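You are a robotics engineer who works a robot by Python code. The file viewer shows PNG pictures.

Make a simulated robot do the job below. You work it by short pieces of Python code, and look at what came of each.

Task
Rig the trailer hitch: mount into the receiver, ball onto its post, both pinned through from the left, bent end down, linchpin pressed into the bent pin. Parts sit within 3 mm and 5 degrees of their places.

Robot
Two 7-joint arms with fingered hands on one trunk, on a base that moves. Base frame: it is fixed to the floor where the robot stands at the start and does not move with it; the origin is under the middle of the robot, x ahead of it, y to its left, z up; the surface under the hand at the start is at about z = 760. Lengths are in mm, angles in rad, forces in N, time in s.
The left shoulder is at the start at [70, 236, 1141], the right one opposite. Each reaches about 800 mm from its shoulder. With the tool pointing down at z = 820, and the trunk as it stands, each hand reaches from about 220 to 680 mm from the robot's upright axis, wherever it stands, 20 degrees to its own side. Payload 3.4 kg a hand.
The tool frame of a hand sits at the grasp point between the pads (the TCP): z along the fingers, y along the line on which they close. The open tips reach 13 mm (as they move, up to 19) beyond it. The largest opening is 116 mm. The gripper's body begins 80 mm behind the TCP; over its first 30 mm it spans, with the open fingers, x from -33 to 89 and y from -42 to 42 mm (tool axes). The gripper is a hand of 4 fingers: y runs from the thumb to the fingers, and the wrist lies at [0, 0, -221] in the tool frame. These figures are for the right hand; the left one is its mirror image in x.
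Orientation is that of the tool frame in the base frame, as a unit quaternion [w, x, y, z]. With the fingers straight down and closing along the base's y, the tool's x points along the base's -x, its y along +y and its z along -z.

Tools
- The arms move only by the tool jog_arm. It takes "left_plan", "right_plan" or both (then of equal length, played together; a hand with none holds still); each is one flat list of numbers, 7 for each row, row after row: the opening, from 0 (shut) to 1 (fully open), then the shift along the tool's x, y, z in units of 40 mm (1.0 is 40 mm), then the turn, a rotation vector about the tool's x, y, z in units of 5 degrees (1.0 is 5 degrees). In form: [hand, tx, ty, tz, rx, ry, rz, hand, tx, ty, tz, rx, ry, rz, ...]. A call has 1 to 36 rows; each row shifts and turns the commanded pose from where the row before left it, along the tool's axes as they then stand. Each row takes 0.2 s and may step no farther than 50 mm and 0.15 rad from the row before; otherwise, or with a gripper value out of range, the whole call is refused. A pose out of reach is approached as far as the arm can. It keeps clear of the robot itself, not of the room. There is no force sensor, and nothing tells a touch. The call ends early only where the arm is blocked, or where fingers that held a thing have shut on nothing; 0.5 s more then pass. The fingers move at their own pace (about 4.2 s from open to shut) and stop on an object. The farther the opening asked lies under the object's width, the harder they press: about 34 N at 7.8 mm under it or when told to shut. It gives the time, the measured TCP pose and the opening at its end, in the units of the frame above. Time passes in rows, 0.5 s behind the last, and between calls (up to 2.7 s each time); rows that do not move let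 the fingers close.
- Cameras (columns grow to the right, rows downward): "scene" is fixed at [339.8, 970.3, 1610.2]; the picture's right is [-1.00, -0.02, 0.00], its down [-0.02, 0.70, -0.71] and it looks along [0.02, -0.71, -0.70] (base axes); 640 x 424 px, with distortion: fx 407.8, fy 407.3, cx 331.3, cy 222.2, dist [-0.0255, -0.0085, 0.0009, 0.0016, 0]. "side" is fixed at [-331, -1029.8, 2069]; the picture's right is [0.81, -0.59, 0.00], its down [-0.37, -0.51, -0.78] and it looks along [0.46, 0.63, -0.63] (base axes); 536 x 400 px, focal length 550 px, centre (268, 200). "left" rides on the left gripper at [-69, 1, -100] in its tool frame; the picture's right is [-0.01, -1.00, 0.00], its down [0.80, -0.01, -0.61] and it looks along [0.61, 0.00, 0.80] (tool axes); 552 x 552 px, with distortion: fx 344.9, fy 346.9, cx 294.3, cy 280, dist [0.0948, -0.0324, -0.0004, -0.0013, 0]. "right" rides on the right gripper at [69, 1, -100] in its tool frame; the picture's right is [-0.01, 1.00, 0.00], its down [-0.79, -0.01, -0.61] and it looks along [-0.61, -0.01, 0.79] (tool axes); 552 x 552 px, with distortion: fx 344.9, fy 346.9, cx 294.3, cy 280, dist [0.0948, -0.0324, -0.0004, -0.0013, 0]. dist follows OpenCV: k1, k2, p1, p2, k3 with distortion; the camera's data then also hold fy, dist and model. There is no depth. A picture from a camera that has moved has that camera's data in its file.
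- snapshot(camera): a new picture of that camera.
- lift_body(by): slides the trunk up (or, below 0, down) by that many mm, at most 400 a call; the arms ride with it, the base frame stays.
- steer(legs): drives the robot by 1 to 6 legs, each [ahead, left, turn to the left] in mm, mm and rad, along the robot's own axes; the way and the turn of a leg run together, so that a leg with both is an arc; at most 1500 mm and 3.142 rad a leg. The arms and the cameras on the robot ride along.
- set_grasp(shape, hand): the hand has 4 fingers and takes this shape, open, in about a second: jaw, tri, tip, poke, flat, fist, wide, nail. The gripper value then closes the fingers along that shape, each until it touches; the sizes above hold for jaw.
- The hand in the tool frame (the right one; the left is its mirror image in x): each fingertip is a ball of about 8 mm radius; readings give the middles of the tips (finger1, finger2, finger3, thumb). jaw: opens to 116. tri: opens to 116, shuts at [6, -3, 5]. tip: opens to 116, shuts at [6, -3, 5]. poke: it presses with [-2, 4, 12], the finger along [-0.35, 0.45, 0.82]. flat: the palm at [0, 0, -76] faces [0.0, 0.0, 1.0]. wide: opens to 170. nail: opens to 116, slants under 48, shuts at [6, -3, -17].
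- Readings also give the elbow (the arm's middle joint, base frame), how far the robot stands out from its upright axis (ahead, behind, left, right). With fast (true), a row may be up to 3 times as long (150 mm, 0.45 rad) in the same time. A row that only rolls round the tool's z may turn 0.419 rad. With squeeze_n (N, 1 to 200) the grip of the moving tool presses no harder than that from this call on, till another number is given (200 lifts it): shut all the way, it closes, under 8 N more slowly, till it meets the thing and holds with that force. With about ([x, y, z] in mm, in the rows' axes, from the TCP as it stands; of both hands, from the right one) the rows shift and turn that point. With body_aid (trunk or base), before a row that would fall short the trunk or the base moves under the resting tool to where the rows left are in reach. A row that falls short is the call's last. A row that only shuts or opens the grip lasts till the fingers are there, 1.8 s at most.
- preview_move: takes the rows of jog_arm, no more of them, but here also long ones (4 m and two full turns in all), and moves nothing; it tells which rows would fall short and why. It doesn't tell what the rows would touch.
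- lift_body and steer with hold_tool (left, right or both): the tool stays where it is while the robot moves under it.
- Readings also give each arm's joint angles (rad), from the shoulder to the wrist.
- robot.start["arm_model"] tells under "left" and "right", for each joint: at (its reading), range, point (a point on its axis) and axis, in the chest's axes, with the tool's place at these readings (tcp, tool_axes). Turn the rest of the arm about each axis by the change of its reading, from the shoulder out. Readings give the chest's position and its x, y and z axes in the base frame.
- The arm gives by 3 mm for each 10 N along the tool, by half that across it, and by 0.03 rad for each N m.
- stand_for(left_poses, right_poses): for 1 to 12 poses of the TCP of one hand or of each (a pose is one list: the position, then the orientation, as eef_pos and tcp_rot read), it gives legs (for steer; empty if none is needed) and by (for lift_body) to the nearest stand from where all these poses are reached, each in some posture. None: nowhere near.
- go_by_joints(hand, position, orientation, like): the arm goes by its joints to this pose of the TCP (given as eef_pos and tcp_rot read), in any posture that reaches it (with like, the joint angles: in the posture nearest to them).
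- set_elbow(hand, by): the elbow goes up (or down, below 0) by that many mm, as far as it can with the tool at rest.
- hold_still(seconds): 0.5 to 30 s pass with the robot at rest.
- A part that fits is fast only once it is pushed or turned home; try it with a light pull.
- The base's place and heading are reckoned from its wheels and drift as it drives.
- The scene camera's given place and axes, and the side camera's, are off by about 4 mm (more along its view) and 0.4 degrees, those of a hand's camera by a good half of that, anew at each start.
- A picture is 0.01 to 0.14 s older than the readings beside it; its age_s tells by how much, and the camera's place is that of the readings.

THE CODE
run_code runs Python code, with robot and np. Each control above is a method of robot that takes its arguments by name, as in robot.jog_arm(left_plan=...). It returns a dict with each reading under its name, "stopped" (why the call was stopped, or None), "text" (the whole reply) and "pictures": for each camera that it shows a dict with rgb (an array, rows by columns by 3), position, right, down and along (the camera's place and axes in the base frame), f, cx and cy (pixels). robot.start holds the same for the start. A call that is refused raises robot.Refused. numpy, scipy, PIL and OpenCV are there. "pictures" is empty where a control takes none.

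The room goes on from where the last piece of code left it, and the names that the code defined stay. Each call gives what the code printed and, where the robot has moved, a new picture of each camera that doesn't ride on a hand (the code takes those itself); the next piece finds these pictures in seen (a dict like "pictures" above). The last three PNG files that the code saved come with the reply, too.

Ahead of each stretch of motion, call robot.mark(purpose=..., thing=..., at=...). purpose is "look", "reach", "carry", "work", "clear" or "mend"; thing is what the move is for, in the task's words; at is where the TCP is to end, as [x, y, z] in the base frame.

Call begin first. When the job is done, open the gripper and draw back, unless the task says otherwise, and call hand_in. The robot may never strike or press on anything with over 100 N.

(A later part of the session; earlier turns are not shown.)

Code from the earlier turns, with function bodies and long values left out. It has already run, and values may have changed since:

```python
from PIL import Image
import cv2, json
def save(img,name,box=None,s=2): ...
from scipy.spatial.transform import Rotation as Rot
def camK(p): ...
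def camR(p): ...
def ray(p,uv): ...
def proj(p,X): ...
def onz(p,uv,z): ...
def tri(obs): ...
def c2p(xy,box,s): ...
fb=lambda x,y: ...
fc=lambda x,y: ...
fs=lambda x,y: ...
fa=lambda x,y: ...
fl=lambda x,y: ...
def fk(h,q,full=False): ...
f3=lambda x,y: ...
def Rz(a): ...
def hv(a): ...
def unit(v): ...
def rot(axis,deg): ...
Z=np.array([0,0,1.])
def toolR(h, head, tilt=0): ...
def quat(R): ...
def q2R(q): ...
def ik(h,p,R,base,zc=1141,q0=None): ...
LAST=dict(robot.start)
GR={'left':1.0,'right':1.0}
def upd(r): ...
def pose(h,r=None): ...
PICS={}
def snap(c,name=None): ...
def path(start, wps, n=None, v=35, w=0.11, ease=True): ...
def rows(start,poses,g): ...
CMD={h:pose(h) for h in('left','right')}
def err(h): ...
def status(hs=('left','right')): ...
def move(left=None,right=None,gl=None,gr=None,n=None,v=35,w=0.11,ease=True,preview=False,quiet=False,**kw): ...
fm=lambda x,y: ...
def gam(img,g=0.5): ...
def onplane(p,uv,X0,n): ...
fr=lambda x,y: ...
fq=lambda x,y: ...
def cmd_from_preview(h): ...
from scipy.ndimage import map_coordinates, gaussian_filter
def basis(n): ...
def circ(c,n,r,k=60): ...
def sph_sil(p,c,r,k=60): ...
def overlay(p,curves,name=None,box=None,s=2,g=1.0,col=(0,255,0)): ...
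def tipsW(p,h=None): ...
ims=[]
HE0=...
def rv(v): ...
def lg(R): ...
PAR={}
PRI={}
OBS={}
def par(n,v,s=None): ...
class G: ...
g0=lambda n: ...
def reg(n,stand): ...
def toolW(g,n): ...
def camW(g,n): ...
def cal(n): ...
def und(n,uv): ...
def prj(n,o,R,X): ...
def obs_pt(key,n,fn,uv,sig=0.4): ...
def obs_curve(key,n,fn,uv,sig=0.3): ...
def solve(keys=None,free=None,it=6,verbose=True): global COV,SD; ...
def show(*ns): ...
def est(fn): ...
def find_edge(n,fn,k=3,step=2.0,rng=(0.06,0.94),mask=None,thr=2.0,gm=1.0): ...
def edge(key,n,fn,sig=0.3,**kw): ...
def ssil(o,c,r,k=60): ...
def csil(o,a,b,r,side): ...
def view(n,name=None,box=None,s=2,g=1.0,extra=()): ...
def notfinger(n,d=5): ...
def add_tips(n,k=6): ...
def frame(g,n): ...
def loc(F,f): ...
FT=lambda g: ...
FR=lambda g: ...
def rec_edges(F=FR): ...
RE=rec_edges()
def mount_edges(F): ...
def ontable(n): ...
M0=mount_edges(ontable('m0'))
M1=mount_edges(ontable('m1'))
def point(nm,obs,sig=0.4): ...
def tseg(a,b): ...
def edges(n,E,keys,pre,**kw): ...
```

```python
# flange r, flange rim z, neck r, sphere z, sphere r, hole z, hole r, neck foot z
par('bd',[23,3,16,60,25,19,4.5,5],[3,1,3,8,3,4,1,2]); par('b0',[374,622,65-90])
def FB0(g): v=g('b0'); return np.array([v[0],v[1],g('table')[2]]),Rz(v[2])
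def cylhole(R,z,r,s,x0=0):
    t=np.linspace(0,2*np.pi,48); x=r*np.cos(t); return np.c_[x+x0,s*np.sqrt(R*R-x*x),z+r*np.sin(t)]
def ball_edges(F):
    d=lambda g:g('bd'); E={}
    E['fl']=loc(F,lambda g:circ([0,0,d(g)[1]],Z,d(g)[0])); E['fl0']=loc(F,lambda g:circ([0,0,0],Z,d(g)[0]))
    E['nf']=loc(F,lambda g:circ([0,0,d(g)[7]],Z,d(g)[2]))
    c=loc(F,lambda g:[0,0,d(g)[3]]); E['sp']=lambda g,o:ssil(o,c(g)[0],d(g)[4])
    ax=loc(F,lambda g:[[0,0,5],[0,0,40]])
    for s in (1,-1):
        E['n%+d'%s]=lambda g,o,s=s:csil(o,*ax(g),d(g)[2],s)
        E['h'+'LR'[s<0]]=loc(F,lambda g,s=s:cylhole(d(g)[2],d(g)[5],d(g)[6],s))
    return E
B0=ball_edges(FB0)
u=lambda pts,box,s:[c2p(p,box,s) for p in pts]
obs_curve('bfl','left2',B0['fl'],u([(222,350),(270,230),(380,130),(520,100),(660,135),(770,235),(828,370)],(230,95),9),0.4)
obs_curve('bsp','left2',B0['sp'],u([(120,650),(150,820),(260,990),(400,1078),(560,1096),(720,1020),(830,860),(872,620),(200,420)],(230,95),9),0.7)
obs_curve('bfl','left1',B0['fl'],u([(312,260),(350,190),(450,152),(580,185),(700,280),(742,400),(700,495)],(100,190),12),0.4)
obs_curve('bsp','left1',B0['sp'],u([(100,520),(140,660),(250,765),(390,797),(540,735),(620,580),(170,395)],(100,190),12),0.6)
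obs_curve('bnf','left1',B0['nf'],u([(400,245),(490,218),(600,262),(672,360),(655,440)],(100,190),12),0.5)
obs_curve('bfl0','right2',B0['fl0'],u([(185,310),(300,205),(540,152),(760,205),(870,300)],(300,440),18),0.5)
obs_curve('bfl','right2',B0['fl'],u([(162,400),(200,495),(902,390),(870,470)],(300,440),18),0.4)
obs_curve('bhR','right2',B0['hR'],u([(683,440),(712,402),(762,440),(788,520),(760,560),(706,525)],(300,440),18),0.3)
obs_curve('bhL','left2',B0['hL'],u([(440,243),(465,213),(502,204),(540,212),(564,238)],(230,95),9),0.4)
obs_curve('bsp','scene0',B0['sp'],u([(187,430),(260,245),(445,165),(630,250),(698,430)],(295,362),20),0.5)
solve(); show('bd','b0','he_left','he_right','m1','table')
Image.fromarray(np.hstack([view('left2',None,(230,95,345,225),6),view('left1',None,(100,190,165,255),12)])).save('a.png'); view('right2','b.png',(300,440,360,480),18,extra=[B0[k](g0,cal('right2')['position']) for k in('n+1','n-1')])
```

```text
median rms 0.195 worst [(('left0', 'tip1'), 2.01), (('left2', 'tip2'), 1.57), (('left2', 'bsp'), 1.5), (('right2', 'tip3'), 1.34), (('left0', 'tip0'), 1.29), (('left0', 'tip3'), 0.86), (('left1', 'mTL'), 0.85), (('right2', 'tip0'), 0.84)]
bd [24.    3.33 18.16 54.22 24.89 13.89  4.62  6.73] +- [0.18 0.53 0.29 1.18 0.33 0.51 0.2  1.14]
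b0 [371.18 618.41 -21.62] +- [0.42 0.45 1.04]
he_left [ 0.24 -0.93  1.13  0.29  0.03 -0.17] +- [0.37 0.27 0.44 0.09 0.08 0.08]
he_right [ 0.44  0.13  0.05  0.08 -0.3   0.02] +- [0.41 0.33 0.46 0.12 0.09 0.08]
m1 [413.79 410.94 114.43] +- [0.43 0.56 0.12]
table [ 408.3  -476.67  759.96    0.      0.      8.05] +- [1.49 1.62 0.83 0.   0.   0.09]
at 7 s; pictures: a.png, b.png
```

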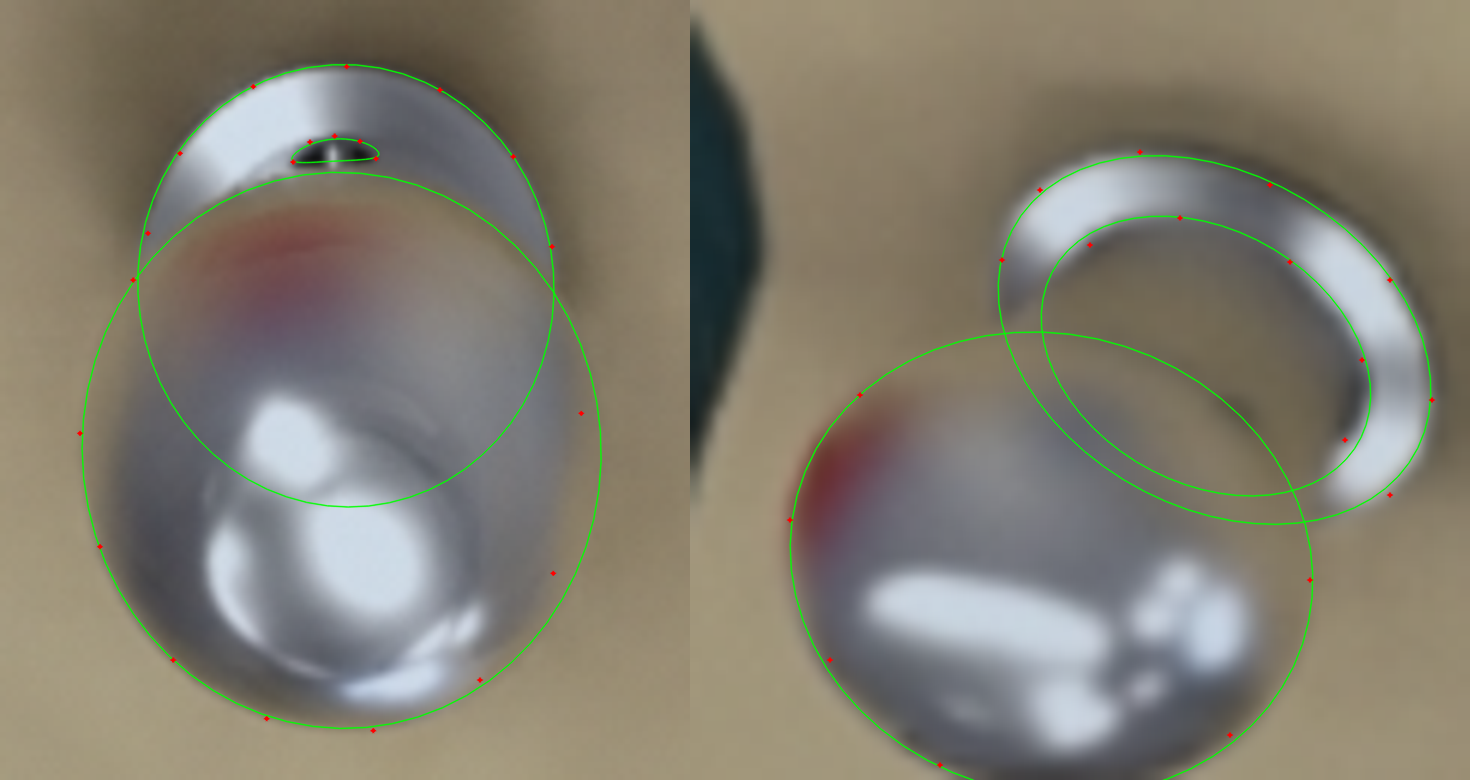

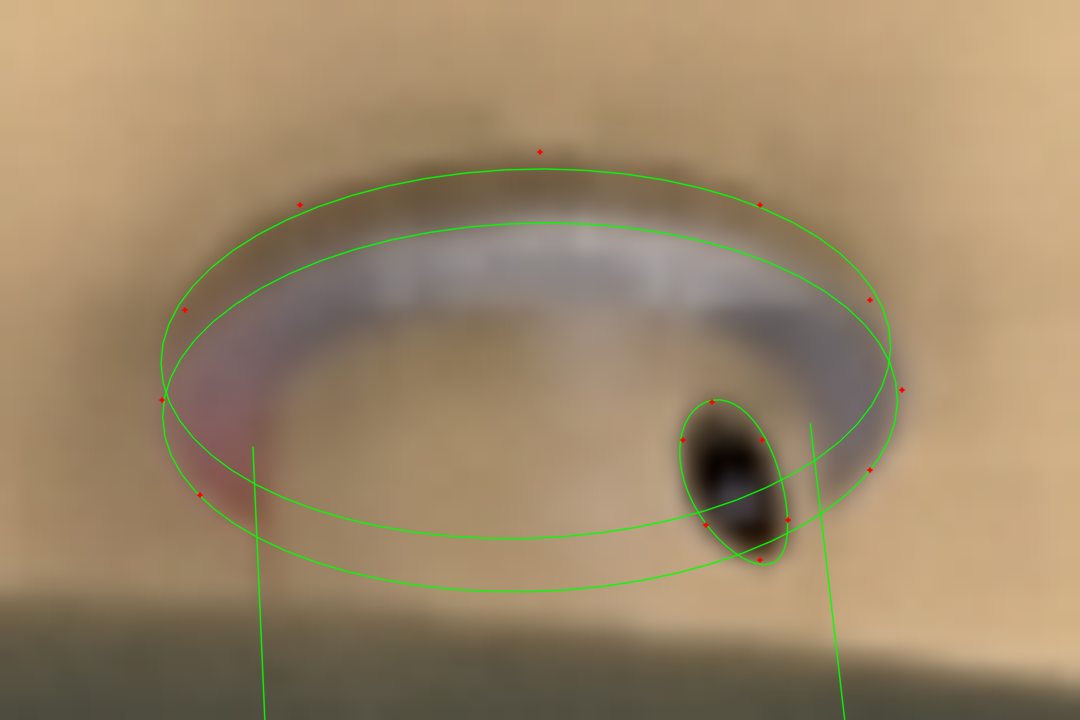

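```python
gm=np.r_[PAR['m1'][:2],0]-128*hv(PAR['m1'][2]); Rm=toolR('right',PAR['m1'][2])
gb=np.r_[PAR['b0'][:2],0]; Rb=toolR('left',PAR['b0'][2]+270)
robot.mark(purpose='reach',thing='mount and ball',at=[float(gm[0]),float(gm[1]),780])
move(left=[(gb+[0,0,868],Rb),(gb+[0,0,817.5],Rb)],right=[(gm+[0,0,828],Rm),(gm+[0,0,780.5],Rm)],v=20)
def shot(tag,stand,cams=('left','right')):
    for c in cams: snap(c,c+tag); reg(c+tag,stand)
shot('3',1)
sil=lambda n,E,ks:[E[k](g0,cal(n)['position']) for k in ks.split()]
overlay(cal('left3'),sil('left3',B0,'fl sp hL'),'a.png'); overlay(cal('right3'),sil('right3',M1,'TL TR eT sT sB pT'),'b.png')
```

```text
left pos [372.1 619.1 817.5] err [0.92 0.69 0.  ] rot err [-0.25 -0.03 -0.24] w 71.2 q [ 1.43  1.54 -1.75  1.98 -1.71  1.28 -0.17] elbow [  82.2  648.3 1131.2]
right pos [466.9 295.1 781.6] err [0.16 0.7  1.1 ] rot err [-0.22 -0.13 -0.19] w 57.1 q [ 1.42  0.05 -1.84  1.51 -1.71  1.29  1.33] elbow [ 489.6    2.2 1092.6]
t 8.7 stopped None chest [107.9, 134.4, 1141.2]
at 9 s; pictures: scene, side, a.png, b.png
```

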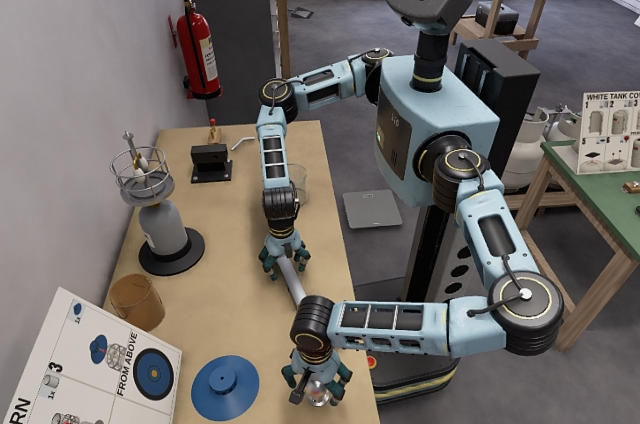

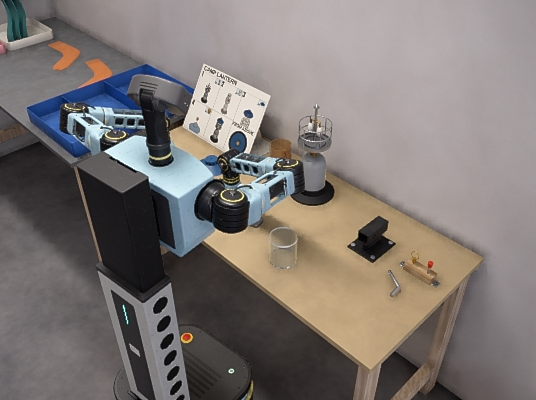

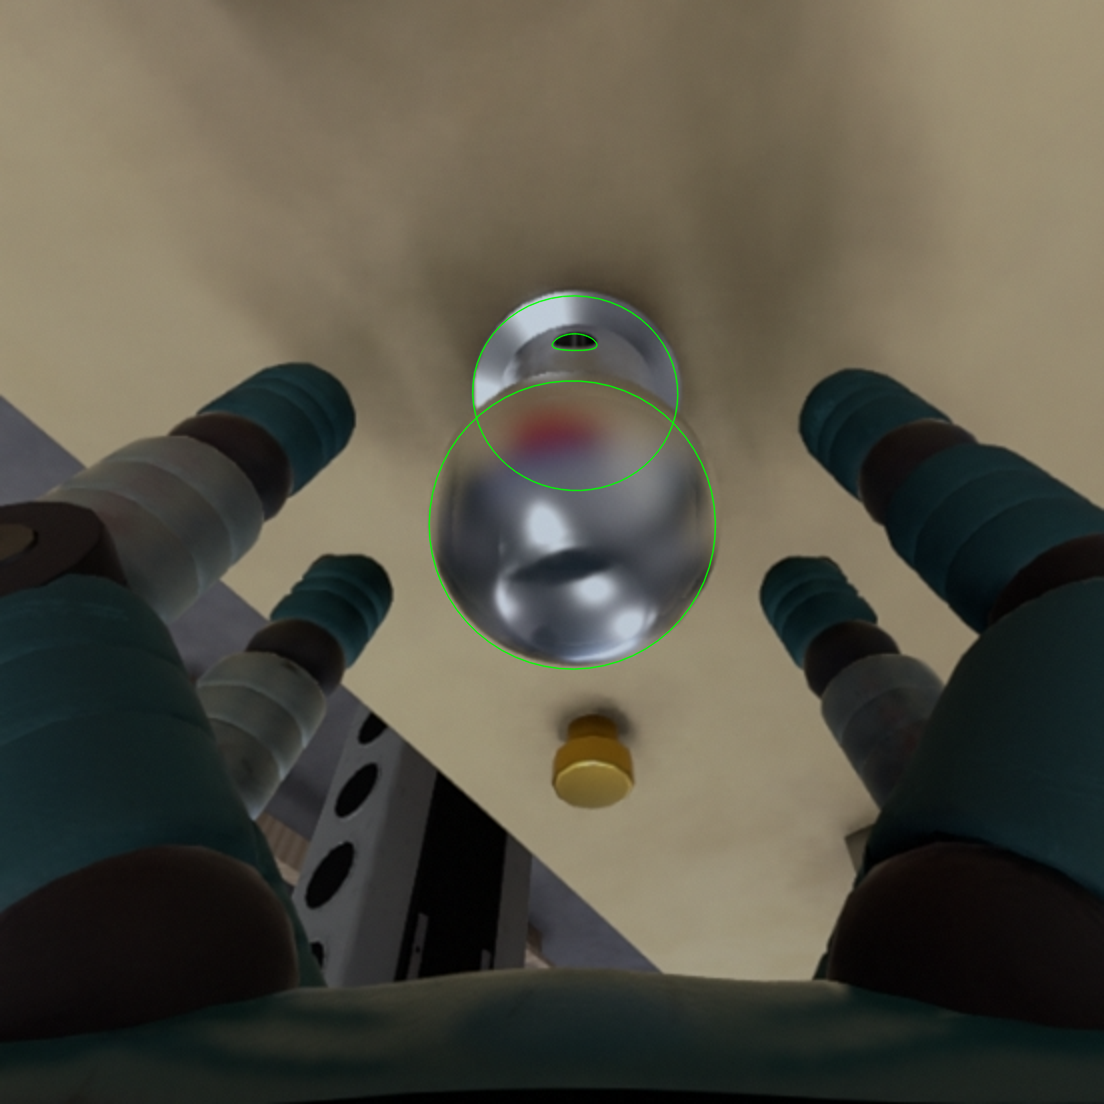

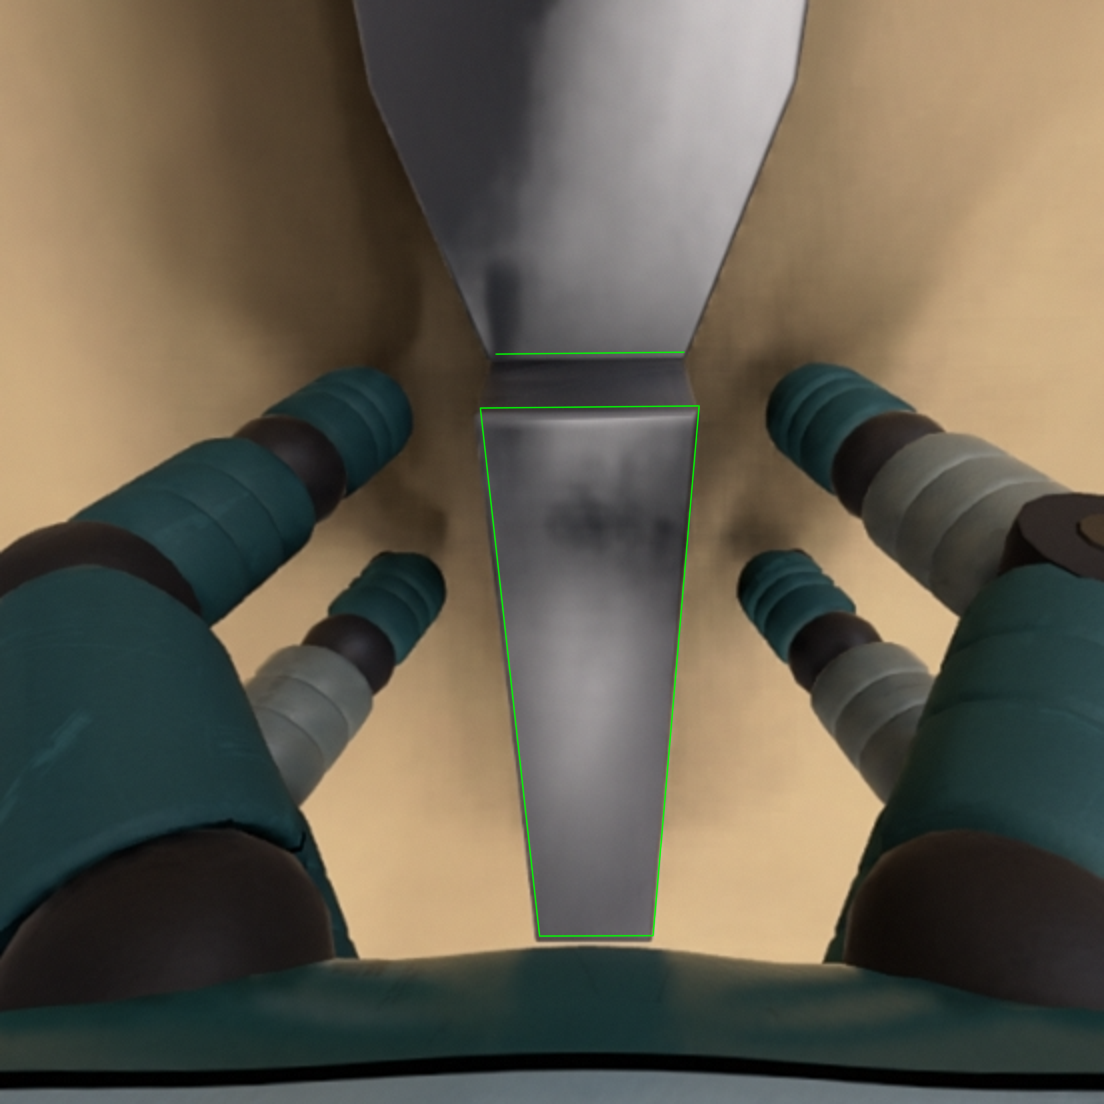

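```python
edges('right3',M1,'eT sB TL TR','m',k=3.5,gm=0.7)
def arcmask(n,c,a0,a1):
    u0=proj(cal(n),c)[0]
    return lambda q:(np.degrees(np.arctan2(-(q[1]-u0[1]),q[0]-u0[0]))-a0)%360<(a1-a0)
bc=FB0(g0)[0]
edge('bfl','left3',B0['fl'],k=3.5,rng=(0,1),mask=arcmask('left3',bc,-10,190))
edge('bfl','left2',B0['fl'],k=2,rng=(0,1),mask=arcmask('left2',bc,10,170))
edge('bhL','left3',B0['hL'],k=2.5,rng=(0,1),step=1.5)
edge('bsp','left3',B0['sp'],k=3,rng=(0,1),sig=1.0,mask=arcmask('left3',bc+[0,0,55],200,340))
point('knob',[('left3',fl(592,785))],0.5)
edge('tf','left3',tseg((0,850),(0,1150)),k=4,step=8,mask=notfinger('left3',25))
solve(); show('bd','b0','he_left','he_right','m1','md','table','rec')
t,R=toolW(g0,'left3'); print('ball in tool',R.T@(FB0(g0)[0]+[0,0,PAR['bd'][3]]-t),lg(R@toolR('left',PAR['b0'][2]+270).T))
t,R=toolW(g0,'right3'); print('mount end in tool',R.T@(ontable('m1')(g0)[0]-t),lg(R@toolR('right',PAR['m1'][2]).T))
view('left3','a.png',(200,135,375,345),5); view('right3','b.png',(220,160,370,480),4)
```

```text
median rms 0.21 worst [(('left0', 'tip1'), 1.87), (('left2', 'bsp'), 1.63), (('left2', 'tip2'), 1.51), (('left0', 'tip0'), 1.28), (('right2', 'tip3'), 1.28), (('left0', 'tip3'), 1.12), (('right2', 'tip0'), 0.95), (('left0', 'tip2'), 0.92)]
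bd [24.13  2.94 18.22 53.6  24.97 13.99  4.43  6.38] +- [0.13 0.49 0.25 0.77 0.32 0.47 0.11 1.1 ]
b0 [371.6  618.69 -20.76] +- [0.3  0.38 0.53]
he_left [ 0.2  -1.01  0.94  0.29  0.01 -0.1 ] +- [0.4  0.26 0.47 0.08 0.07 0.08]
he_right [ 0.25  0.05  0.24  0.02 -0.31  0.07] +- [0.4  0.31 0.47 0.11 0.08 0.07]
m1 [414.2  411.23 114.28] +- [0.33 0.47 0.09]
md [ 15.43 154.4   59.87   6.6   -4.49 214.28  11.    31.86   9.11  29.    14.     4.  ] +- [0.05 0.28 0.27 2.   0.37 0.38 3.   0.72 0.12 5.   5.   2.  ]
table [ 408.25 -474.87  760.72    0.      0.      8.  ] +- [1.44 1.38 0.61 0.   0.   0.08]
rec [ 697.96 -133.44  836.33    0.      0.      7.95] +- [0.74 0.86 1.18 0.   0.   0.15]
ball in tool [0.18 0.65 2.67] [-0.27  0.   -1.16]
mount end in tool [-127.97   -0.04    4.3 ] [-0.19 -0.13  0.  ]
at 9 s; pictures: a.png, b.png
```

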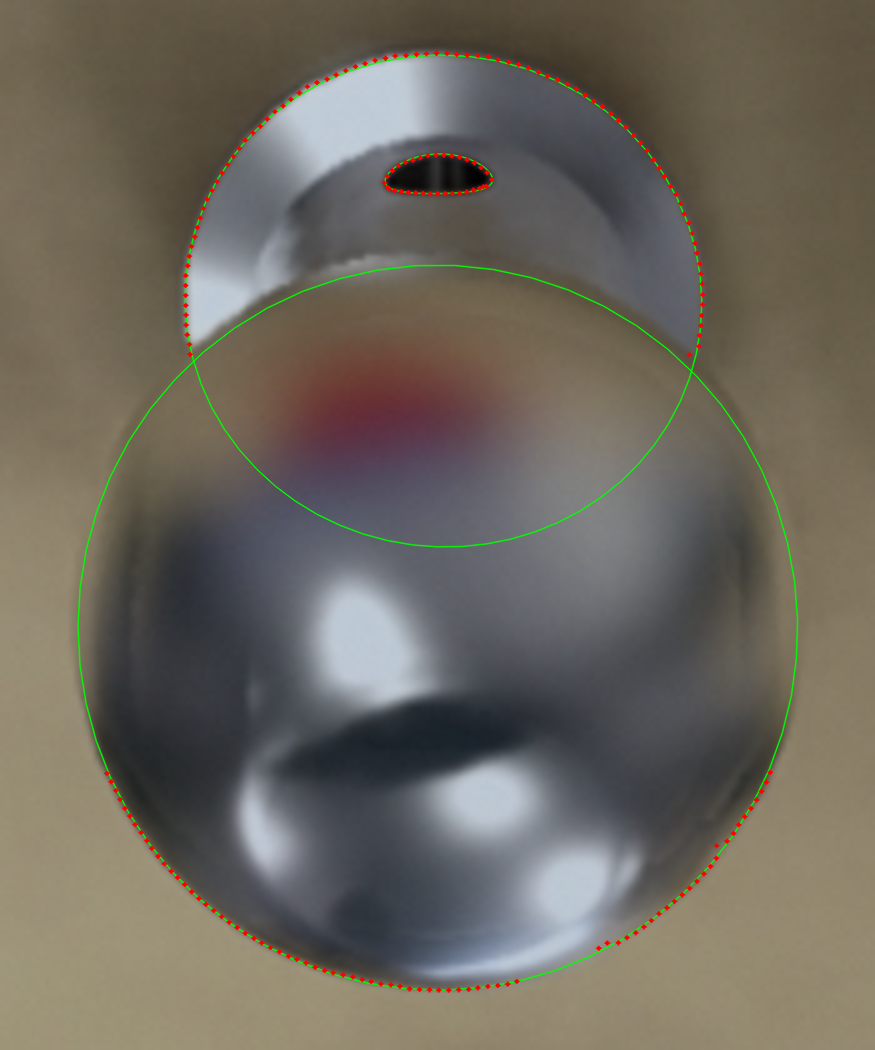

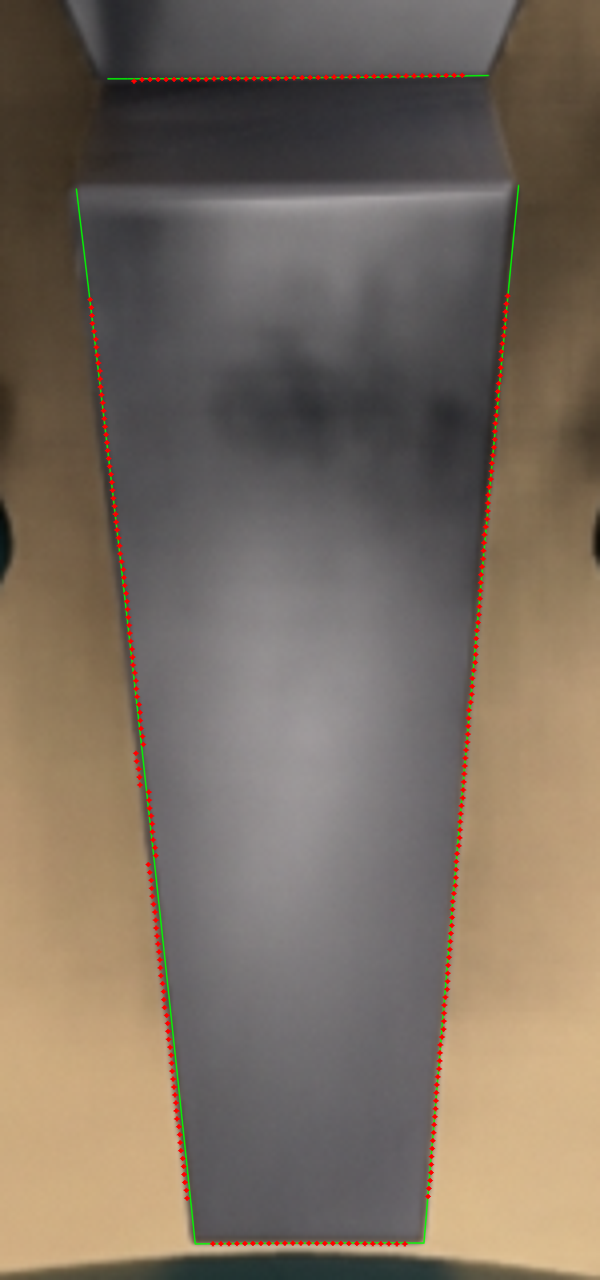

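```python
def grip(gl=None,gr=None,n=1,**kw):
    a={}
    if gl is not None: a['left_plan']=[float(gl),0,0,0,0,0,0]*n; GR['left']=gl
    if gr is not None: a['right_plan']=[float(gr),0,0,0,0,0,0]*n; GR['right']=gr
    r=upd(robot.jog_arm(**a,**kw)); hs=[k[:-5] for k in a]; status(hs)
    for h in hs: print(h,LAST[h+'_fingertips'])
    return r
r=grip(0,0); print(r['text'])
shot('4',1)
overlay(cal('left4'),sil('left4',B0,'fl sp hL'),'a.png',(130,100,450,420),3); overlay(cal('right4'),sil('right4',M1,'TL TR eT sT sB pT'),'b.png',(130,140,450,500),3)
```

```text
left pos [372.3 619.1 817. ] err [ 1.12  0.69 -0.5 ] rot err [-0.32  0.06 -0.4 ] w 31.2 q [ 1.43  1.54 -1.75  1.98 -1.71  1.28 -0.17] elbow [  82.2  648.3 1131.2]
right pos [466.2 293.9 778.8] err [-0.54 -0.5  -1.7 ] rot err [-0.25  0.03 -0.19] w 28.5 q [ 1.42  0.05 -1.84  1.51 -1.72  1.29  1.33] elbow [ 491.6    2.3 1093.3]
t 11.1 stopped None chest [107.4, 134.4, 1141.2]
left [[-19.5, 21.8, 4.0], [18.9, 22.6, 4.1], [18.8, -22.4, 4.4], [-20.1, -20.6, 2.7]]
right [[19.2, 20.2, 4.4], [-18.9, 20.6, 4.2], [-19.0, -21.5, 3.7], [19.3, -21.2, 3.8]]
time: 11.1
left_eef_pos: [372.3, 619.1, 817.0]
left_tcp_rot: [-0.002, -0.559, 0.829, -0.002]
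left_gripper_width: 31.2
left_shape: jaw
left_fingertips: [[-19.5, 21.8, 4.0], [18.9, 22.6, 4.1], [18.8, -22.4, 4.4], [-20.1, -20.6, 2.7]]
left_joint angles: [1.428, 1.536, -1.747, 1.984, -1.705, 1.279, -0.169]
left_elbow: [82.2, 648.3, 1131.2]
right_eef_pos: [466.2, 293.9, 778.8]
right_tcp_rot: [0.002, 0.84, -0.543, 0.001]
right_gripper_width: 28.5
right_shape: jaw
right_fingertips: [[19.2, 20.2, 4.4], [-18.9, 20.6, 4.2], [-19.0, -21.5, 3.7], [19.3, -21.2, 3.8]]
right_joint angles: [1.419, 0.052, -1.841, 1.515, -1.716, 1.288, 1.333]
right_elbow: [491.6, 2.3, 1093.3]
left joints allow a turn about the tool's z of: [2.793, -3.142]
right joints allow a turn about the tool's z of: [1.745, -4.189]
trunk travel left (down, up): [-648.0, 292.0]
robot x, y, heading: [108.9, 132.0, 0.255]
stands out: [454.0, 263.0, 572.0, 295.0]
chest position: [107.4, 134.4, 1141.2]
chest axes: [[0.9677, 0.252, -0.003], [-0.252, 0.9677, -0.0019], [0.0024, 0.0026, 1.0]]
at 11 s; pictures: scene, side, a.png, b.png
```

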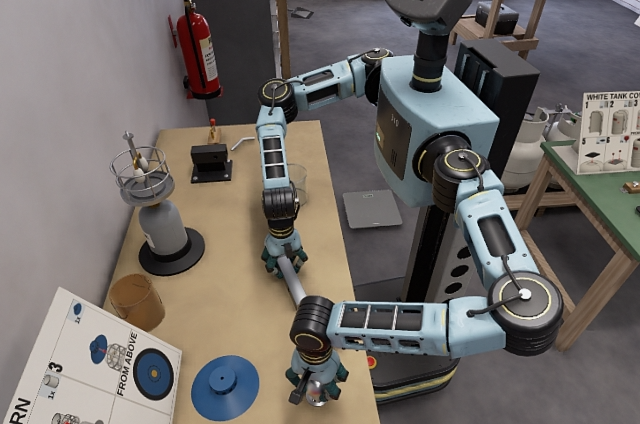

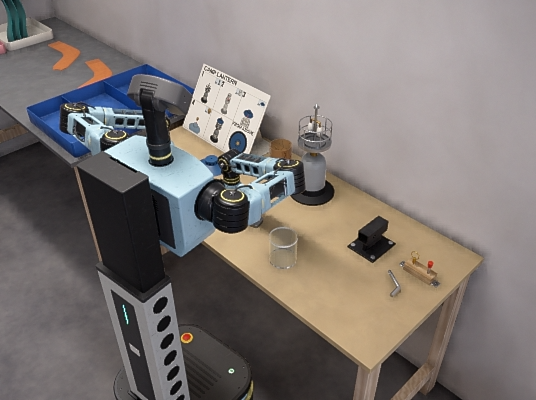

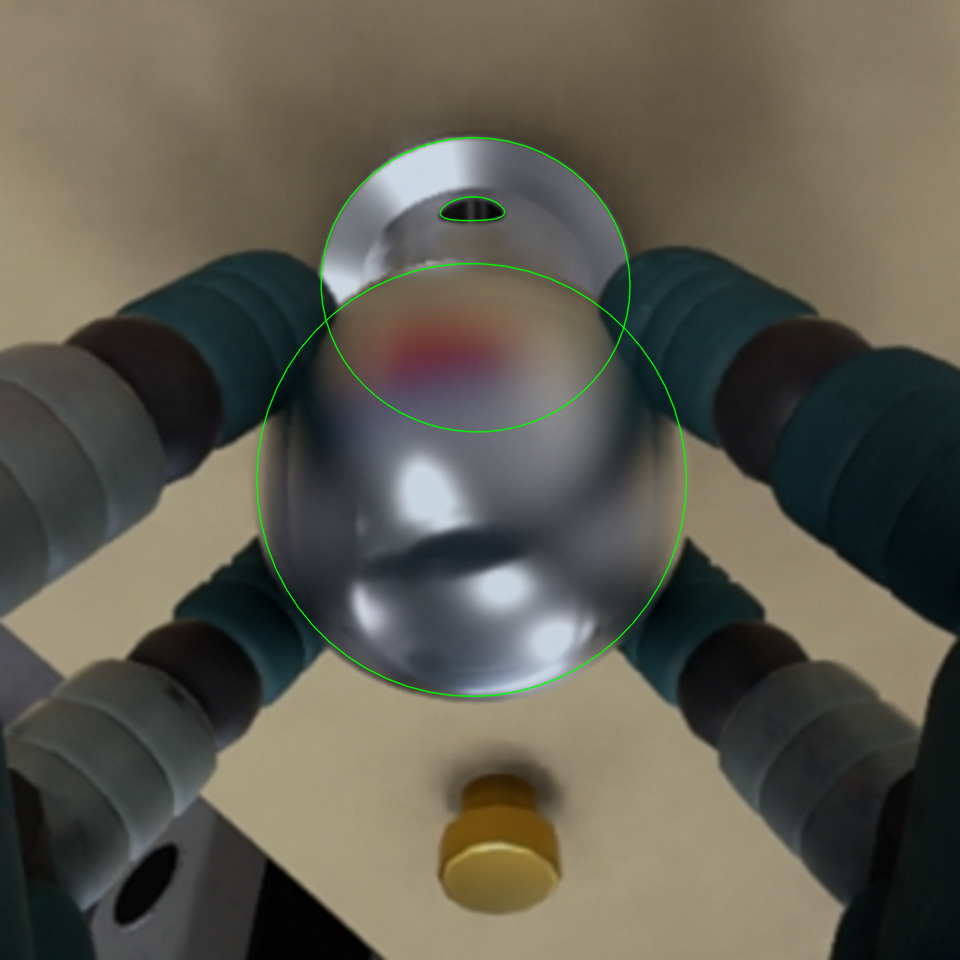

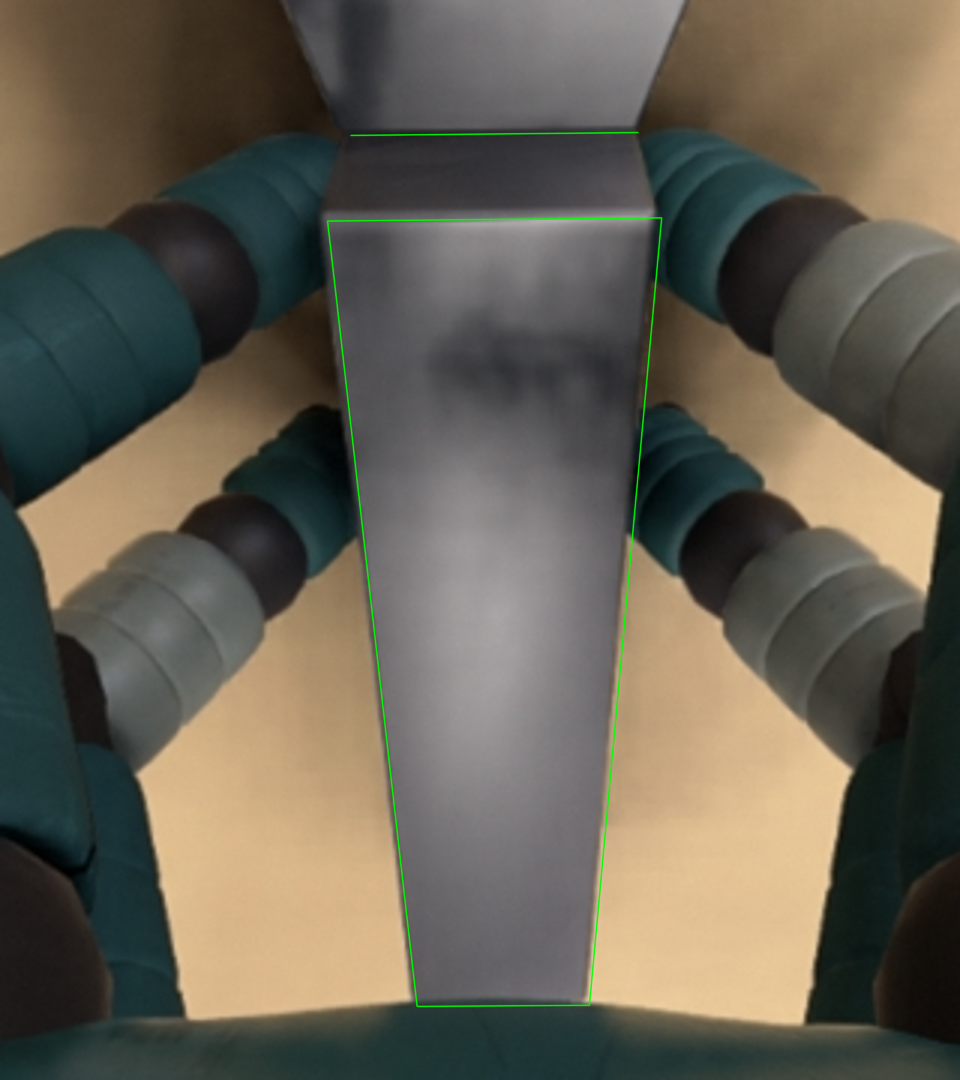

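```python
keyp=[('mstart','right',[555,-153.5,840],toolR('right',8),2.8),('ball','left',[579,-150,888],toolR('left',-82),1.7),
 ('bpick','right',[688,-310,773],toolR('right',41),1.7),('bstart','right',[719,-25,840],toolR('right',-109),-1.7),
 ('handle','left',[725,-85,815],toolR('left',-82,45),0.8),
 ('rpick','right',[797,-342,825],toolR('right',45,60),0.5),('rstart','right',[567,-60,848],toolR('right',-82,30),-1.6),
 ('lpick','right',[790,-287,805],toolR('right',98,0),0.5)]
for B in [(220,-60,0),(230,-30,0),(210,-80,8),(200,-50,8),(220,-40,8),(240,0,0),(200,-100,15)]:
    print(B)
    for n,h,p,R,q7 in keyp:
        e,q,m,el=ik(h,p,R,B,q0=[1.4,0.4,-1.7,1.5,-1.6,1.3,q7]); print('   ',n,e,m,q,el)
```

```text
(220, -60, 0)
    mstart 0.0 0.06 [ 1.34  0.71 -1.64  2.21 -1.83  1.5   2.94] [ 510. -454. 1089.]
    ball 0.0 0.41 [ 1.68  0.   -1.77  1.64 -1.47  1.37  1.75] [ 563.  149. 1167.]
    bpick 0.0 0.7 [ 1.23  0.94 -1.59  1.7  -1.81  1.31  1.65] [ 465. -499. 1080.]
    bstart 0.0 0.45 [ 1.49  0.05 -1.73  1.16 -1.58  1.39 -1.69] [ 564. -281. 1116.]
    handle 0.0 0.95 [ 1.    0.55 -1.34  1.52 -1.55  0.81  0.85] [ 503.  296. 1015.]
    rpick 0.0 1.01 [ 0.68  1.16 -1.07  1.5  -0.79  0.47  0.27] [ 384. -537. 1048.]
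    rstart 0.0 0.25 [ 1.69 -0.15 -1.98  1.59 -1.46  1.67 -1.59] [ 556. -229. 1162.]
    lpick 0.0 0.66 [ 1.39  0.6  -1.66  1.17 -1.64  1.34  0.45] [ 528. -426. 1096.]
(230, -30, 0)
    mstart 0.0 0.11 [ 1.3   0.84 -1.6   2.3  -1.86  1.52  2.9 ] [ 496. -451. 1086.]
    ball 0.0 0.3 [ 1.66 -0.1  -1.74  1.55 -1.47  1.39  1.77] [ 569.  150. 1161.]
    bpick 0.0 0.7 [ 1.19  1.03 -1.55  1.74 -1.82  1.3   1.6 ] [ 454. -486. 1081.]
    bstart 0.0 0.58 [ 1.51  0.18 -1.75  1.33 -1.58  1.37 -1.65] [ 574. -286. 1121.]
    handle 0.0 0.89 [ 1.02  0.49 -1.37  1.52 -1.62  0.78  0.95] [ 520.  310. 1014.]
    rpick 0.0 1.04 [ 0.61  1.21 -1.    1.47 -0.69  0.53  0.17] [ 382. -513. 1052.]
    rstart 0.0 0.34 [ 1.74 -0.06 -2.01  1.74 -1.45  1.62 -1.54] [ 570. -223. 1175.]
    lpick 0.0 0.66 [ 1.38  0.69 -1.64  1.24 -1.65  1.34  0.42] [ 524. -419. 1097.]
(210, -80, 8)
    mstart 0.0 0.0 [ 1.18  0.83 -1.48  2.27 -1.9   1.59  3.  ] [ 528. -457. 1065.]
    ball 0.0 0.3 [ 1.65 -0.1  -1.74  1.52 -1.48  1.4   1.61] [ 520.  145. 1159.]
    bpick 0.0 0.7 [ 1.14  1.1  -1.51  1.8  -1.84  1.3   1.72] [ 479. -514. 1081.]
    bstart 0.0 0.6 [ 1.51  0.2  -1.74  1.26 -1.57  1.38 -1.6 ] [ 586. -293. 1120.]
    handle 0.0 0.75 [ 1.07  0.35 -1.37  1.29 -1.44  0.88  0.67] [ 472.  263. 1018.]
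    rpick 0.0 0.9 [ 0.41  1.34 -0.88  1.62 -0.59  0.36  0.15] [ 399. -555. 1070.]
    rstart 0.0 0.35 [ 1.71 -0.06 -2.01  1.62 -1.41  1.64 -1.53] [ 575. -226. 1168.]
    lpick 0.0 0.66 [ 1.37  0.8  -1.63  1.32 -1.66  1.34  0.54] [ 542. -449. 1097.]
(200, -50, 8)
    mstart 0.0 0.08 [ 1.25  0.95 -1.54  2.29 -1.86  1.52  2.92] [ 503. -453. 1085.]
    ball 0.0 0.18 [ 1.61 -0.22 -1.71  1.35 -1.49  1.43  1.56] [ 507.  144. 1150.]
    bpick 0.0 0.71 [ 1.12  1.15 -1.48  1.75 -1.81  1.29  1.62] [ 460. -492. 1084.]
    bstart 0.0 0.63 [ 1.51  0.29 -1.74  1.32 -1.58  1.37 -1.64] [ 576. -288. 1121.]
    handle 0.0 0.64 [ 1.09  0.24 -1.4   1.18 -1.43  0.86  0.67] [ 474.  264. 1021.]
    rpick 0.0 1.01 [ 0.58  1.35 -1.07  1.5  -0.4   0.44 -0.01] [ 396. -525. 1079.]
    rstart 0.0 0.39 [ 1.75  0.04 -2.04  1.72 -1.43  1.61 -1.54] [ 570. -222. 1177.]
    lpick 0.0 0.66 [ 1.36  0.82 -1.61  1.25 -1.65  1.34  0.44] [ 528. -425. 1097.]
(220, -40, 8)
    mstart 0.0 0.06 [ 1.18  1.   -1.5   2.38 -1.9   1.54  2.94] [ 510. -455. 1079.]
    ball 0.0 0.16 [ 1.62 -0.24 -1.71  1.39 -1.5   1.43  1.63] [ 526.  147. 1150.]
    bpick 0.0 0.68 [ 1.06  1.22 -1.43  1.84 -1.83  1.29  1.64] [ 463. -494. 1086.]
    bstart 0.0 0.64 [ 1.52  0.36 -1.76  1.45 -1.59  1.37 -1.57] [ 595. -296. 1124.]
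    handle 0.0 0.67 [ 1.08  0.27 -1.41  1.29 -1.49  0.83  0.77] [ 489.  282. 1018.]
    rpick 0.0 0.95 [ 0.47  1.42 -1.    1.56 -0.29  0.44 -0.12] [ 402. -522. 1090.]
    rstart 0.0 0.41 [ 1.77  0.06 -2.05  1.81 -1.42  1.59 -1.47] [ 590. -217. 1182.]
    lpick 0.0 0.66 [ 1.34  0.91 -1.6   1.38 -1.67  1.34  0.48] [ 533. -435. 1098.]
(240, 0, 0)
    mstart 0.0 0.14 [ 1.24  0.98 -1.56  2.37 -1.88  1.52  2.83] [ 477. -447. 1086.]
    ball 0.0 0.19 [ 1.63 -0.21 -1.72  1.44 -1.49  1.42  1.78] [ 572.  152. 1153.]
    bpick 0.0 0.71 [ 1.14  1.12 -1.51  1.76 -1.82  1.3   1.53] [ 444. -469. 1083.]
    bstart 0.0 0.65 [ 1.53  0.29 -1.76  1.47 -1.59  1.36 -1.63] [ 580. -288. 1125.]
    handle 0.0 0.82 [ 1.04  0.42 -1.41  1.51 -1.68  0.76  1.04] [ 538.  323. 1014.]
    rpick 0.0 1.08 [ 0.66  1.27 -1.09  1.43 -0.52  0.58  0.02] [ 386. -489. 1065.]
    rstart 0.0 0.42 [ 1.78  0.02 -2.05  1.88 -1.46  1.58 -1.5 ] [ 581. -216. 1186.]
    lpick 0.0 0.66 [ 1.37  0.78 -1.63  1.29 -1.65  1.34  0.38] [ 520. -409. 1097.]
(200, -100, 15)
    mstart 0.0 0.0 [ 0.85  0.87 -1.15  2.31 -2.01  1.75  3.  ] [ 529. -454. 1020.]
    ball 0.0 0.2 [ 1.62 -0.2  -1.72  1.41 -1.49  1.42  1.48] [ 481.  136. 1152.]
    bpick 0.0 0.64 [ 1.06  1.24 -1.45  1.88 -1.84  1.28  1.78] [ 493. -524. 1088.]
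    bstart 0.0 0.63 [ 1.51  0.33 -1.74  1.33 -1.58  1.37 -1.54] [ 603. -300. 1121.]
    handle 0.0 0.55 [ 1.12  0.15 -1.41  1.03 -1.31  0.95  0.49] [ 445.  222. 1027.]
    rpick 0.0 0.82 [ 0.24  1.51 -0.85  1.69 -0.    0.28 -0.32] [ 426. -565. 1108.]
    rstart 0.0 0.38 [ 1.73  0.03 -2.03  1.65 -1.38  1.63 -1.48] [ 588. -223. 1172.]
    lpick 0.0 0.66 [ 1.33  0.96 -1.59  1.42 -1.68  1.34  0.6 ] [ 552. -464. 1098.]
at 11 s; pictures: none, as the robot has not moved
```

```python
B2=(215,-20,-4); b=LAST['robot x, y, heading']; B1=(b[0],b[1],np.degrees(b[2]))
def atB1(p,R):
    T=Rz(B1[2]-B2[2]); return T@(np.array(p,float)-[B2[0],B2[1],0])+[B1[0],B1[1],0],T@R
cr=atB1([556,-103,918],toolR('right',8)); cl=atB1([668,85,930],toolR('left',-82)); print(cr[0],cl[0])
WL=[(CMD['left'][0]+[0,0,45],CMD['left'][1]),(np.array([420,545,915.]),toolR('left',262)),cl]
WR=[(CMD['right'][0]+[0,0,50],CMD['right'][1]),(np.array([465,255,905.]),toolR('right',98)),cr]
move(left=WL,right=WR,v=28,w=0.1,preview=True)
robot.mark(purpose='carry',thing='mount and ball',at=[665,-138,840])
move(left=WL,right=WR,v=28,w=0.1)
shot('5',1)
save(PICS['left5']['rgb'],'a.png'); save(PICS['right5']['rgb'],'b.png')
print(LAST['left_fingertips'],LAST['right_fingertips'])
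```

```text
[458.56 162.16 918.  ] [504.7  376.08 930.  ]
19 rows: every row is in reach
left fingertips at the last pose, as now bent (base frame): [[477.0, 383.0, 926.0], [493.0, 349.0, 926.0], [534.0, 369.0, 926.0], [515.0, 403.0, 927.0]]
right fingertips at the last pose, as now bent (base frame): [[433.0, 172.0, 914.0], [467.0, 189.0, 914.0], [485.0, 152.0, 914.0], [451.0, 135.0, 914.0]]
left pos [507.3 375.4 929.5] err [ 2.6  -0.68 -0.5 ] rot err [ 0.19 -0.12 -0.05] w 31.2 q [ 1.64  0.73 -1.62  1.88 -1.53  1.55  1.35] elbow [ 286.6  590.6 1156.4]
right pos [459.9 162.1 919.2] err [ 1.34 -0.06  1.2 ] rot err [-0.36  0.03  0.1 ] w 28.6 q [ 1.68  0.58 -1.67  2.15 -1.52  1.49  2.92] elbow [ 500.9 -140.3 1166.7]
t 15.7 stopped None chest [110.9, 133.0, 1143.7]
[[-19.5, 21.8, 4.0], [18.9, 22.6, 4.1], [18.9, -21.8, 4.2], [-20.1, -21.1, 3.0]] [[19.2, 20.2, 4.4], [-18.9, 20.6, 4.2], [-19.0, -21.5, 3.7], [19.3, -21.2, 3.8]]
at 16 s; pictures: scene, side, a.png, b.png
```

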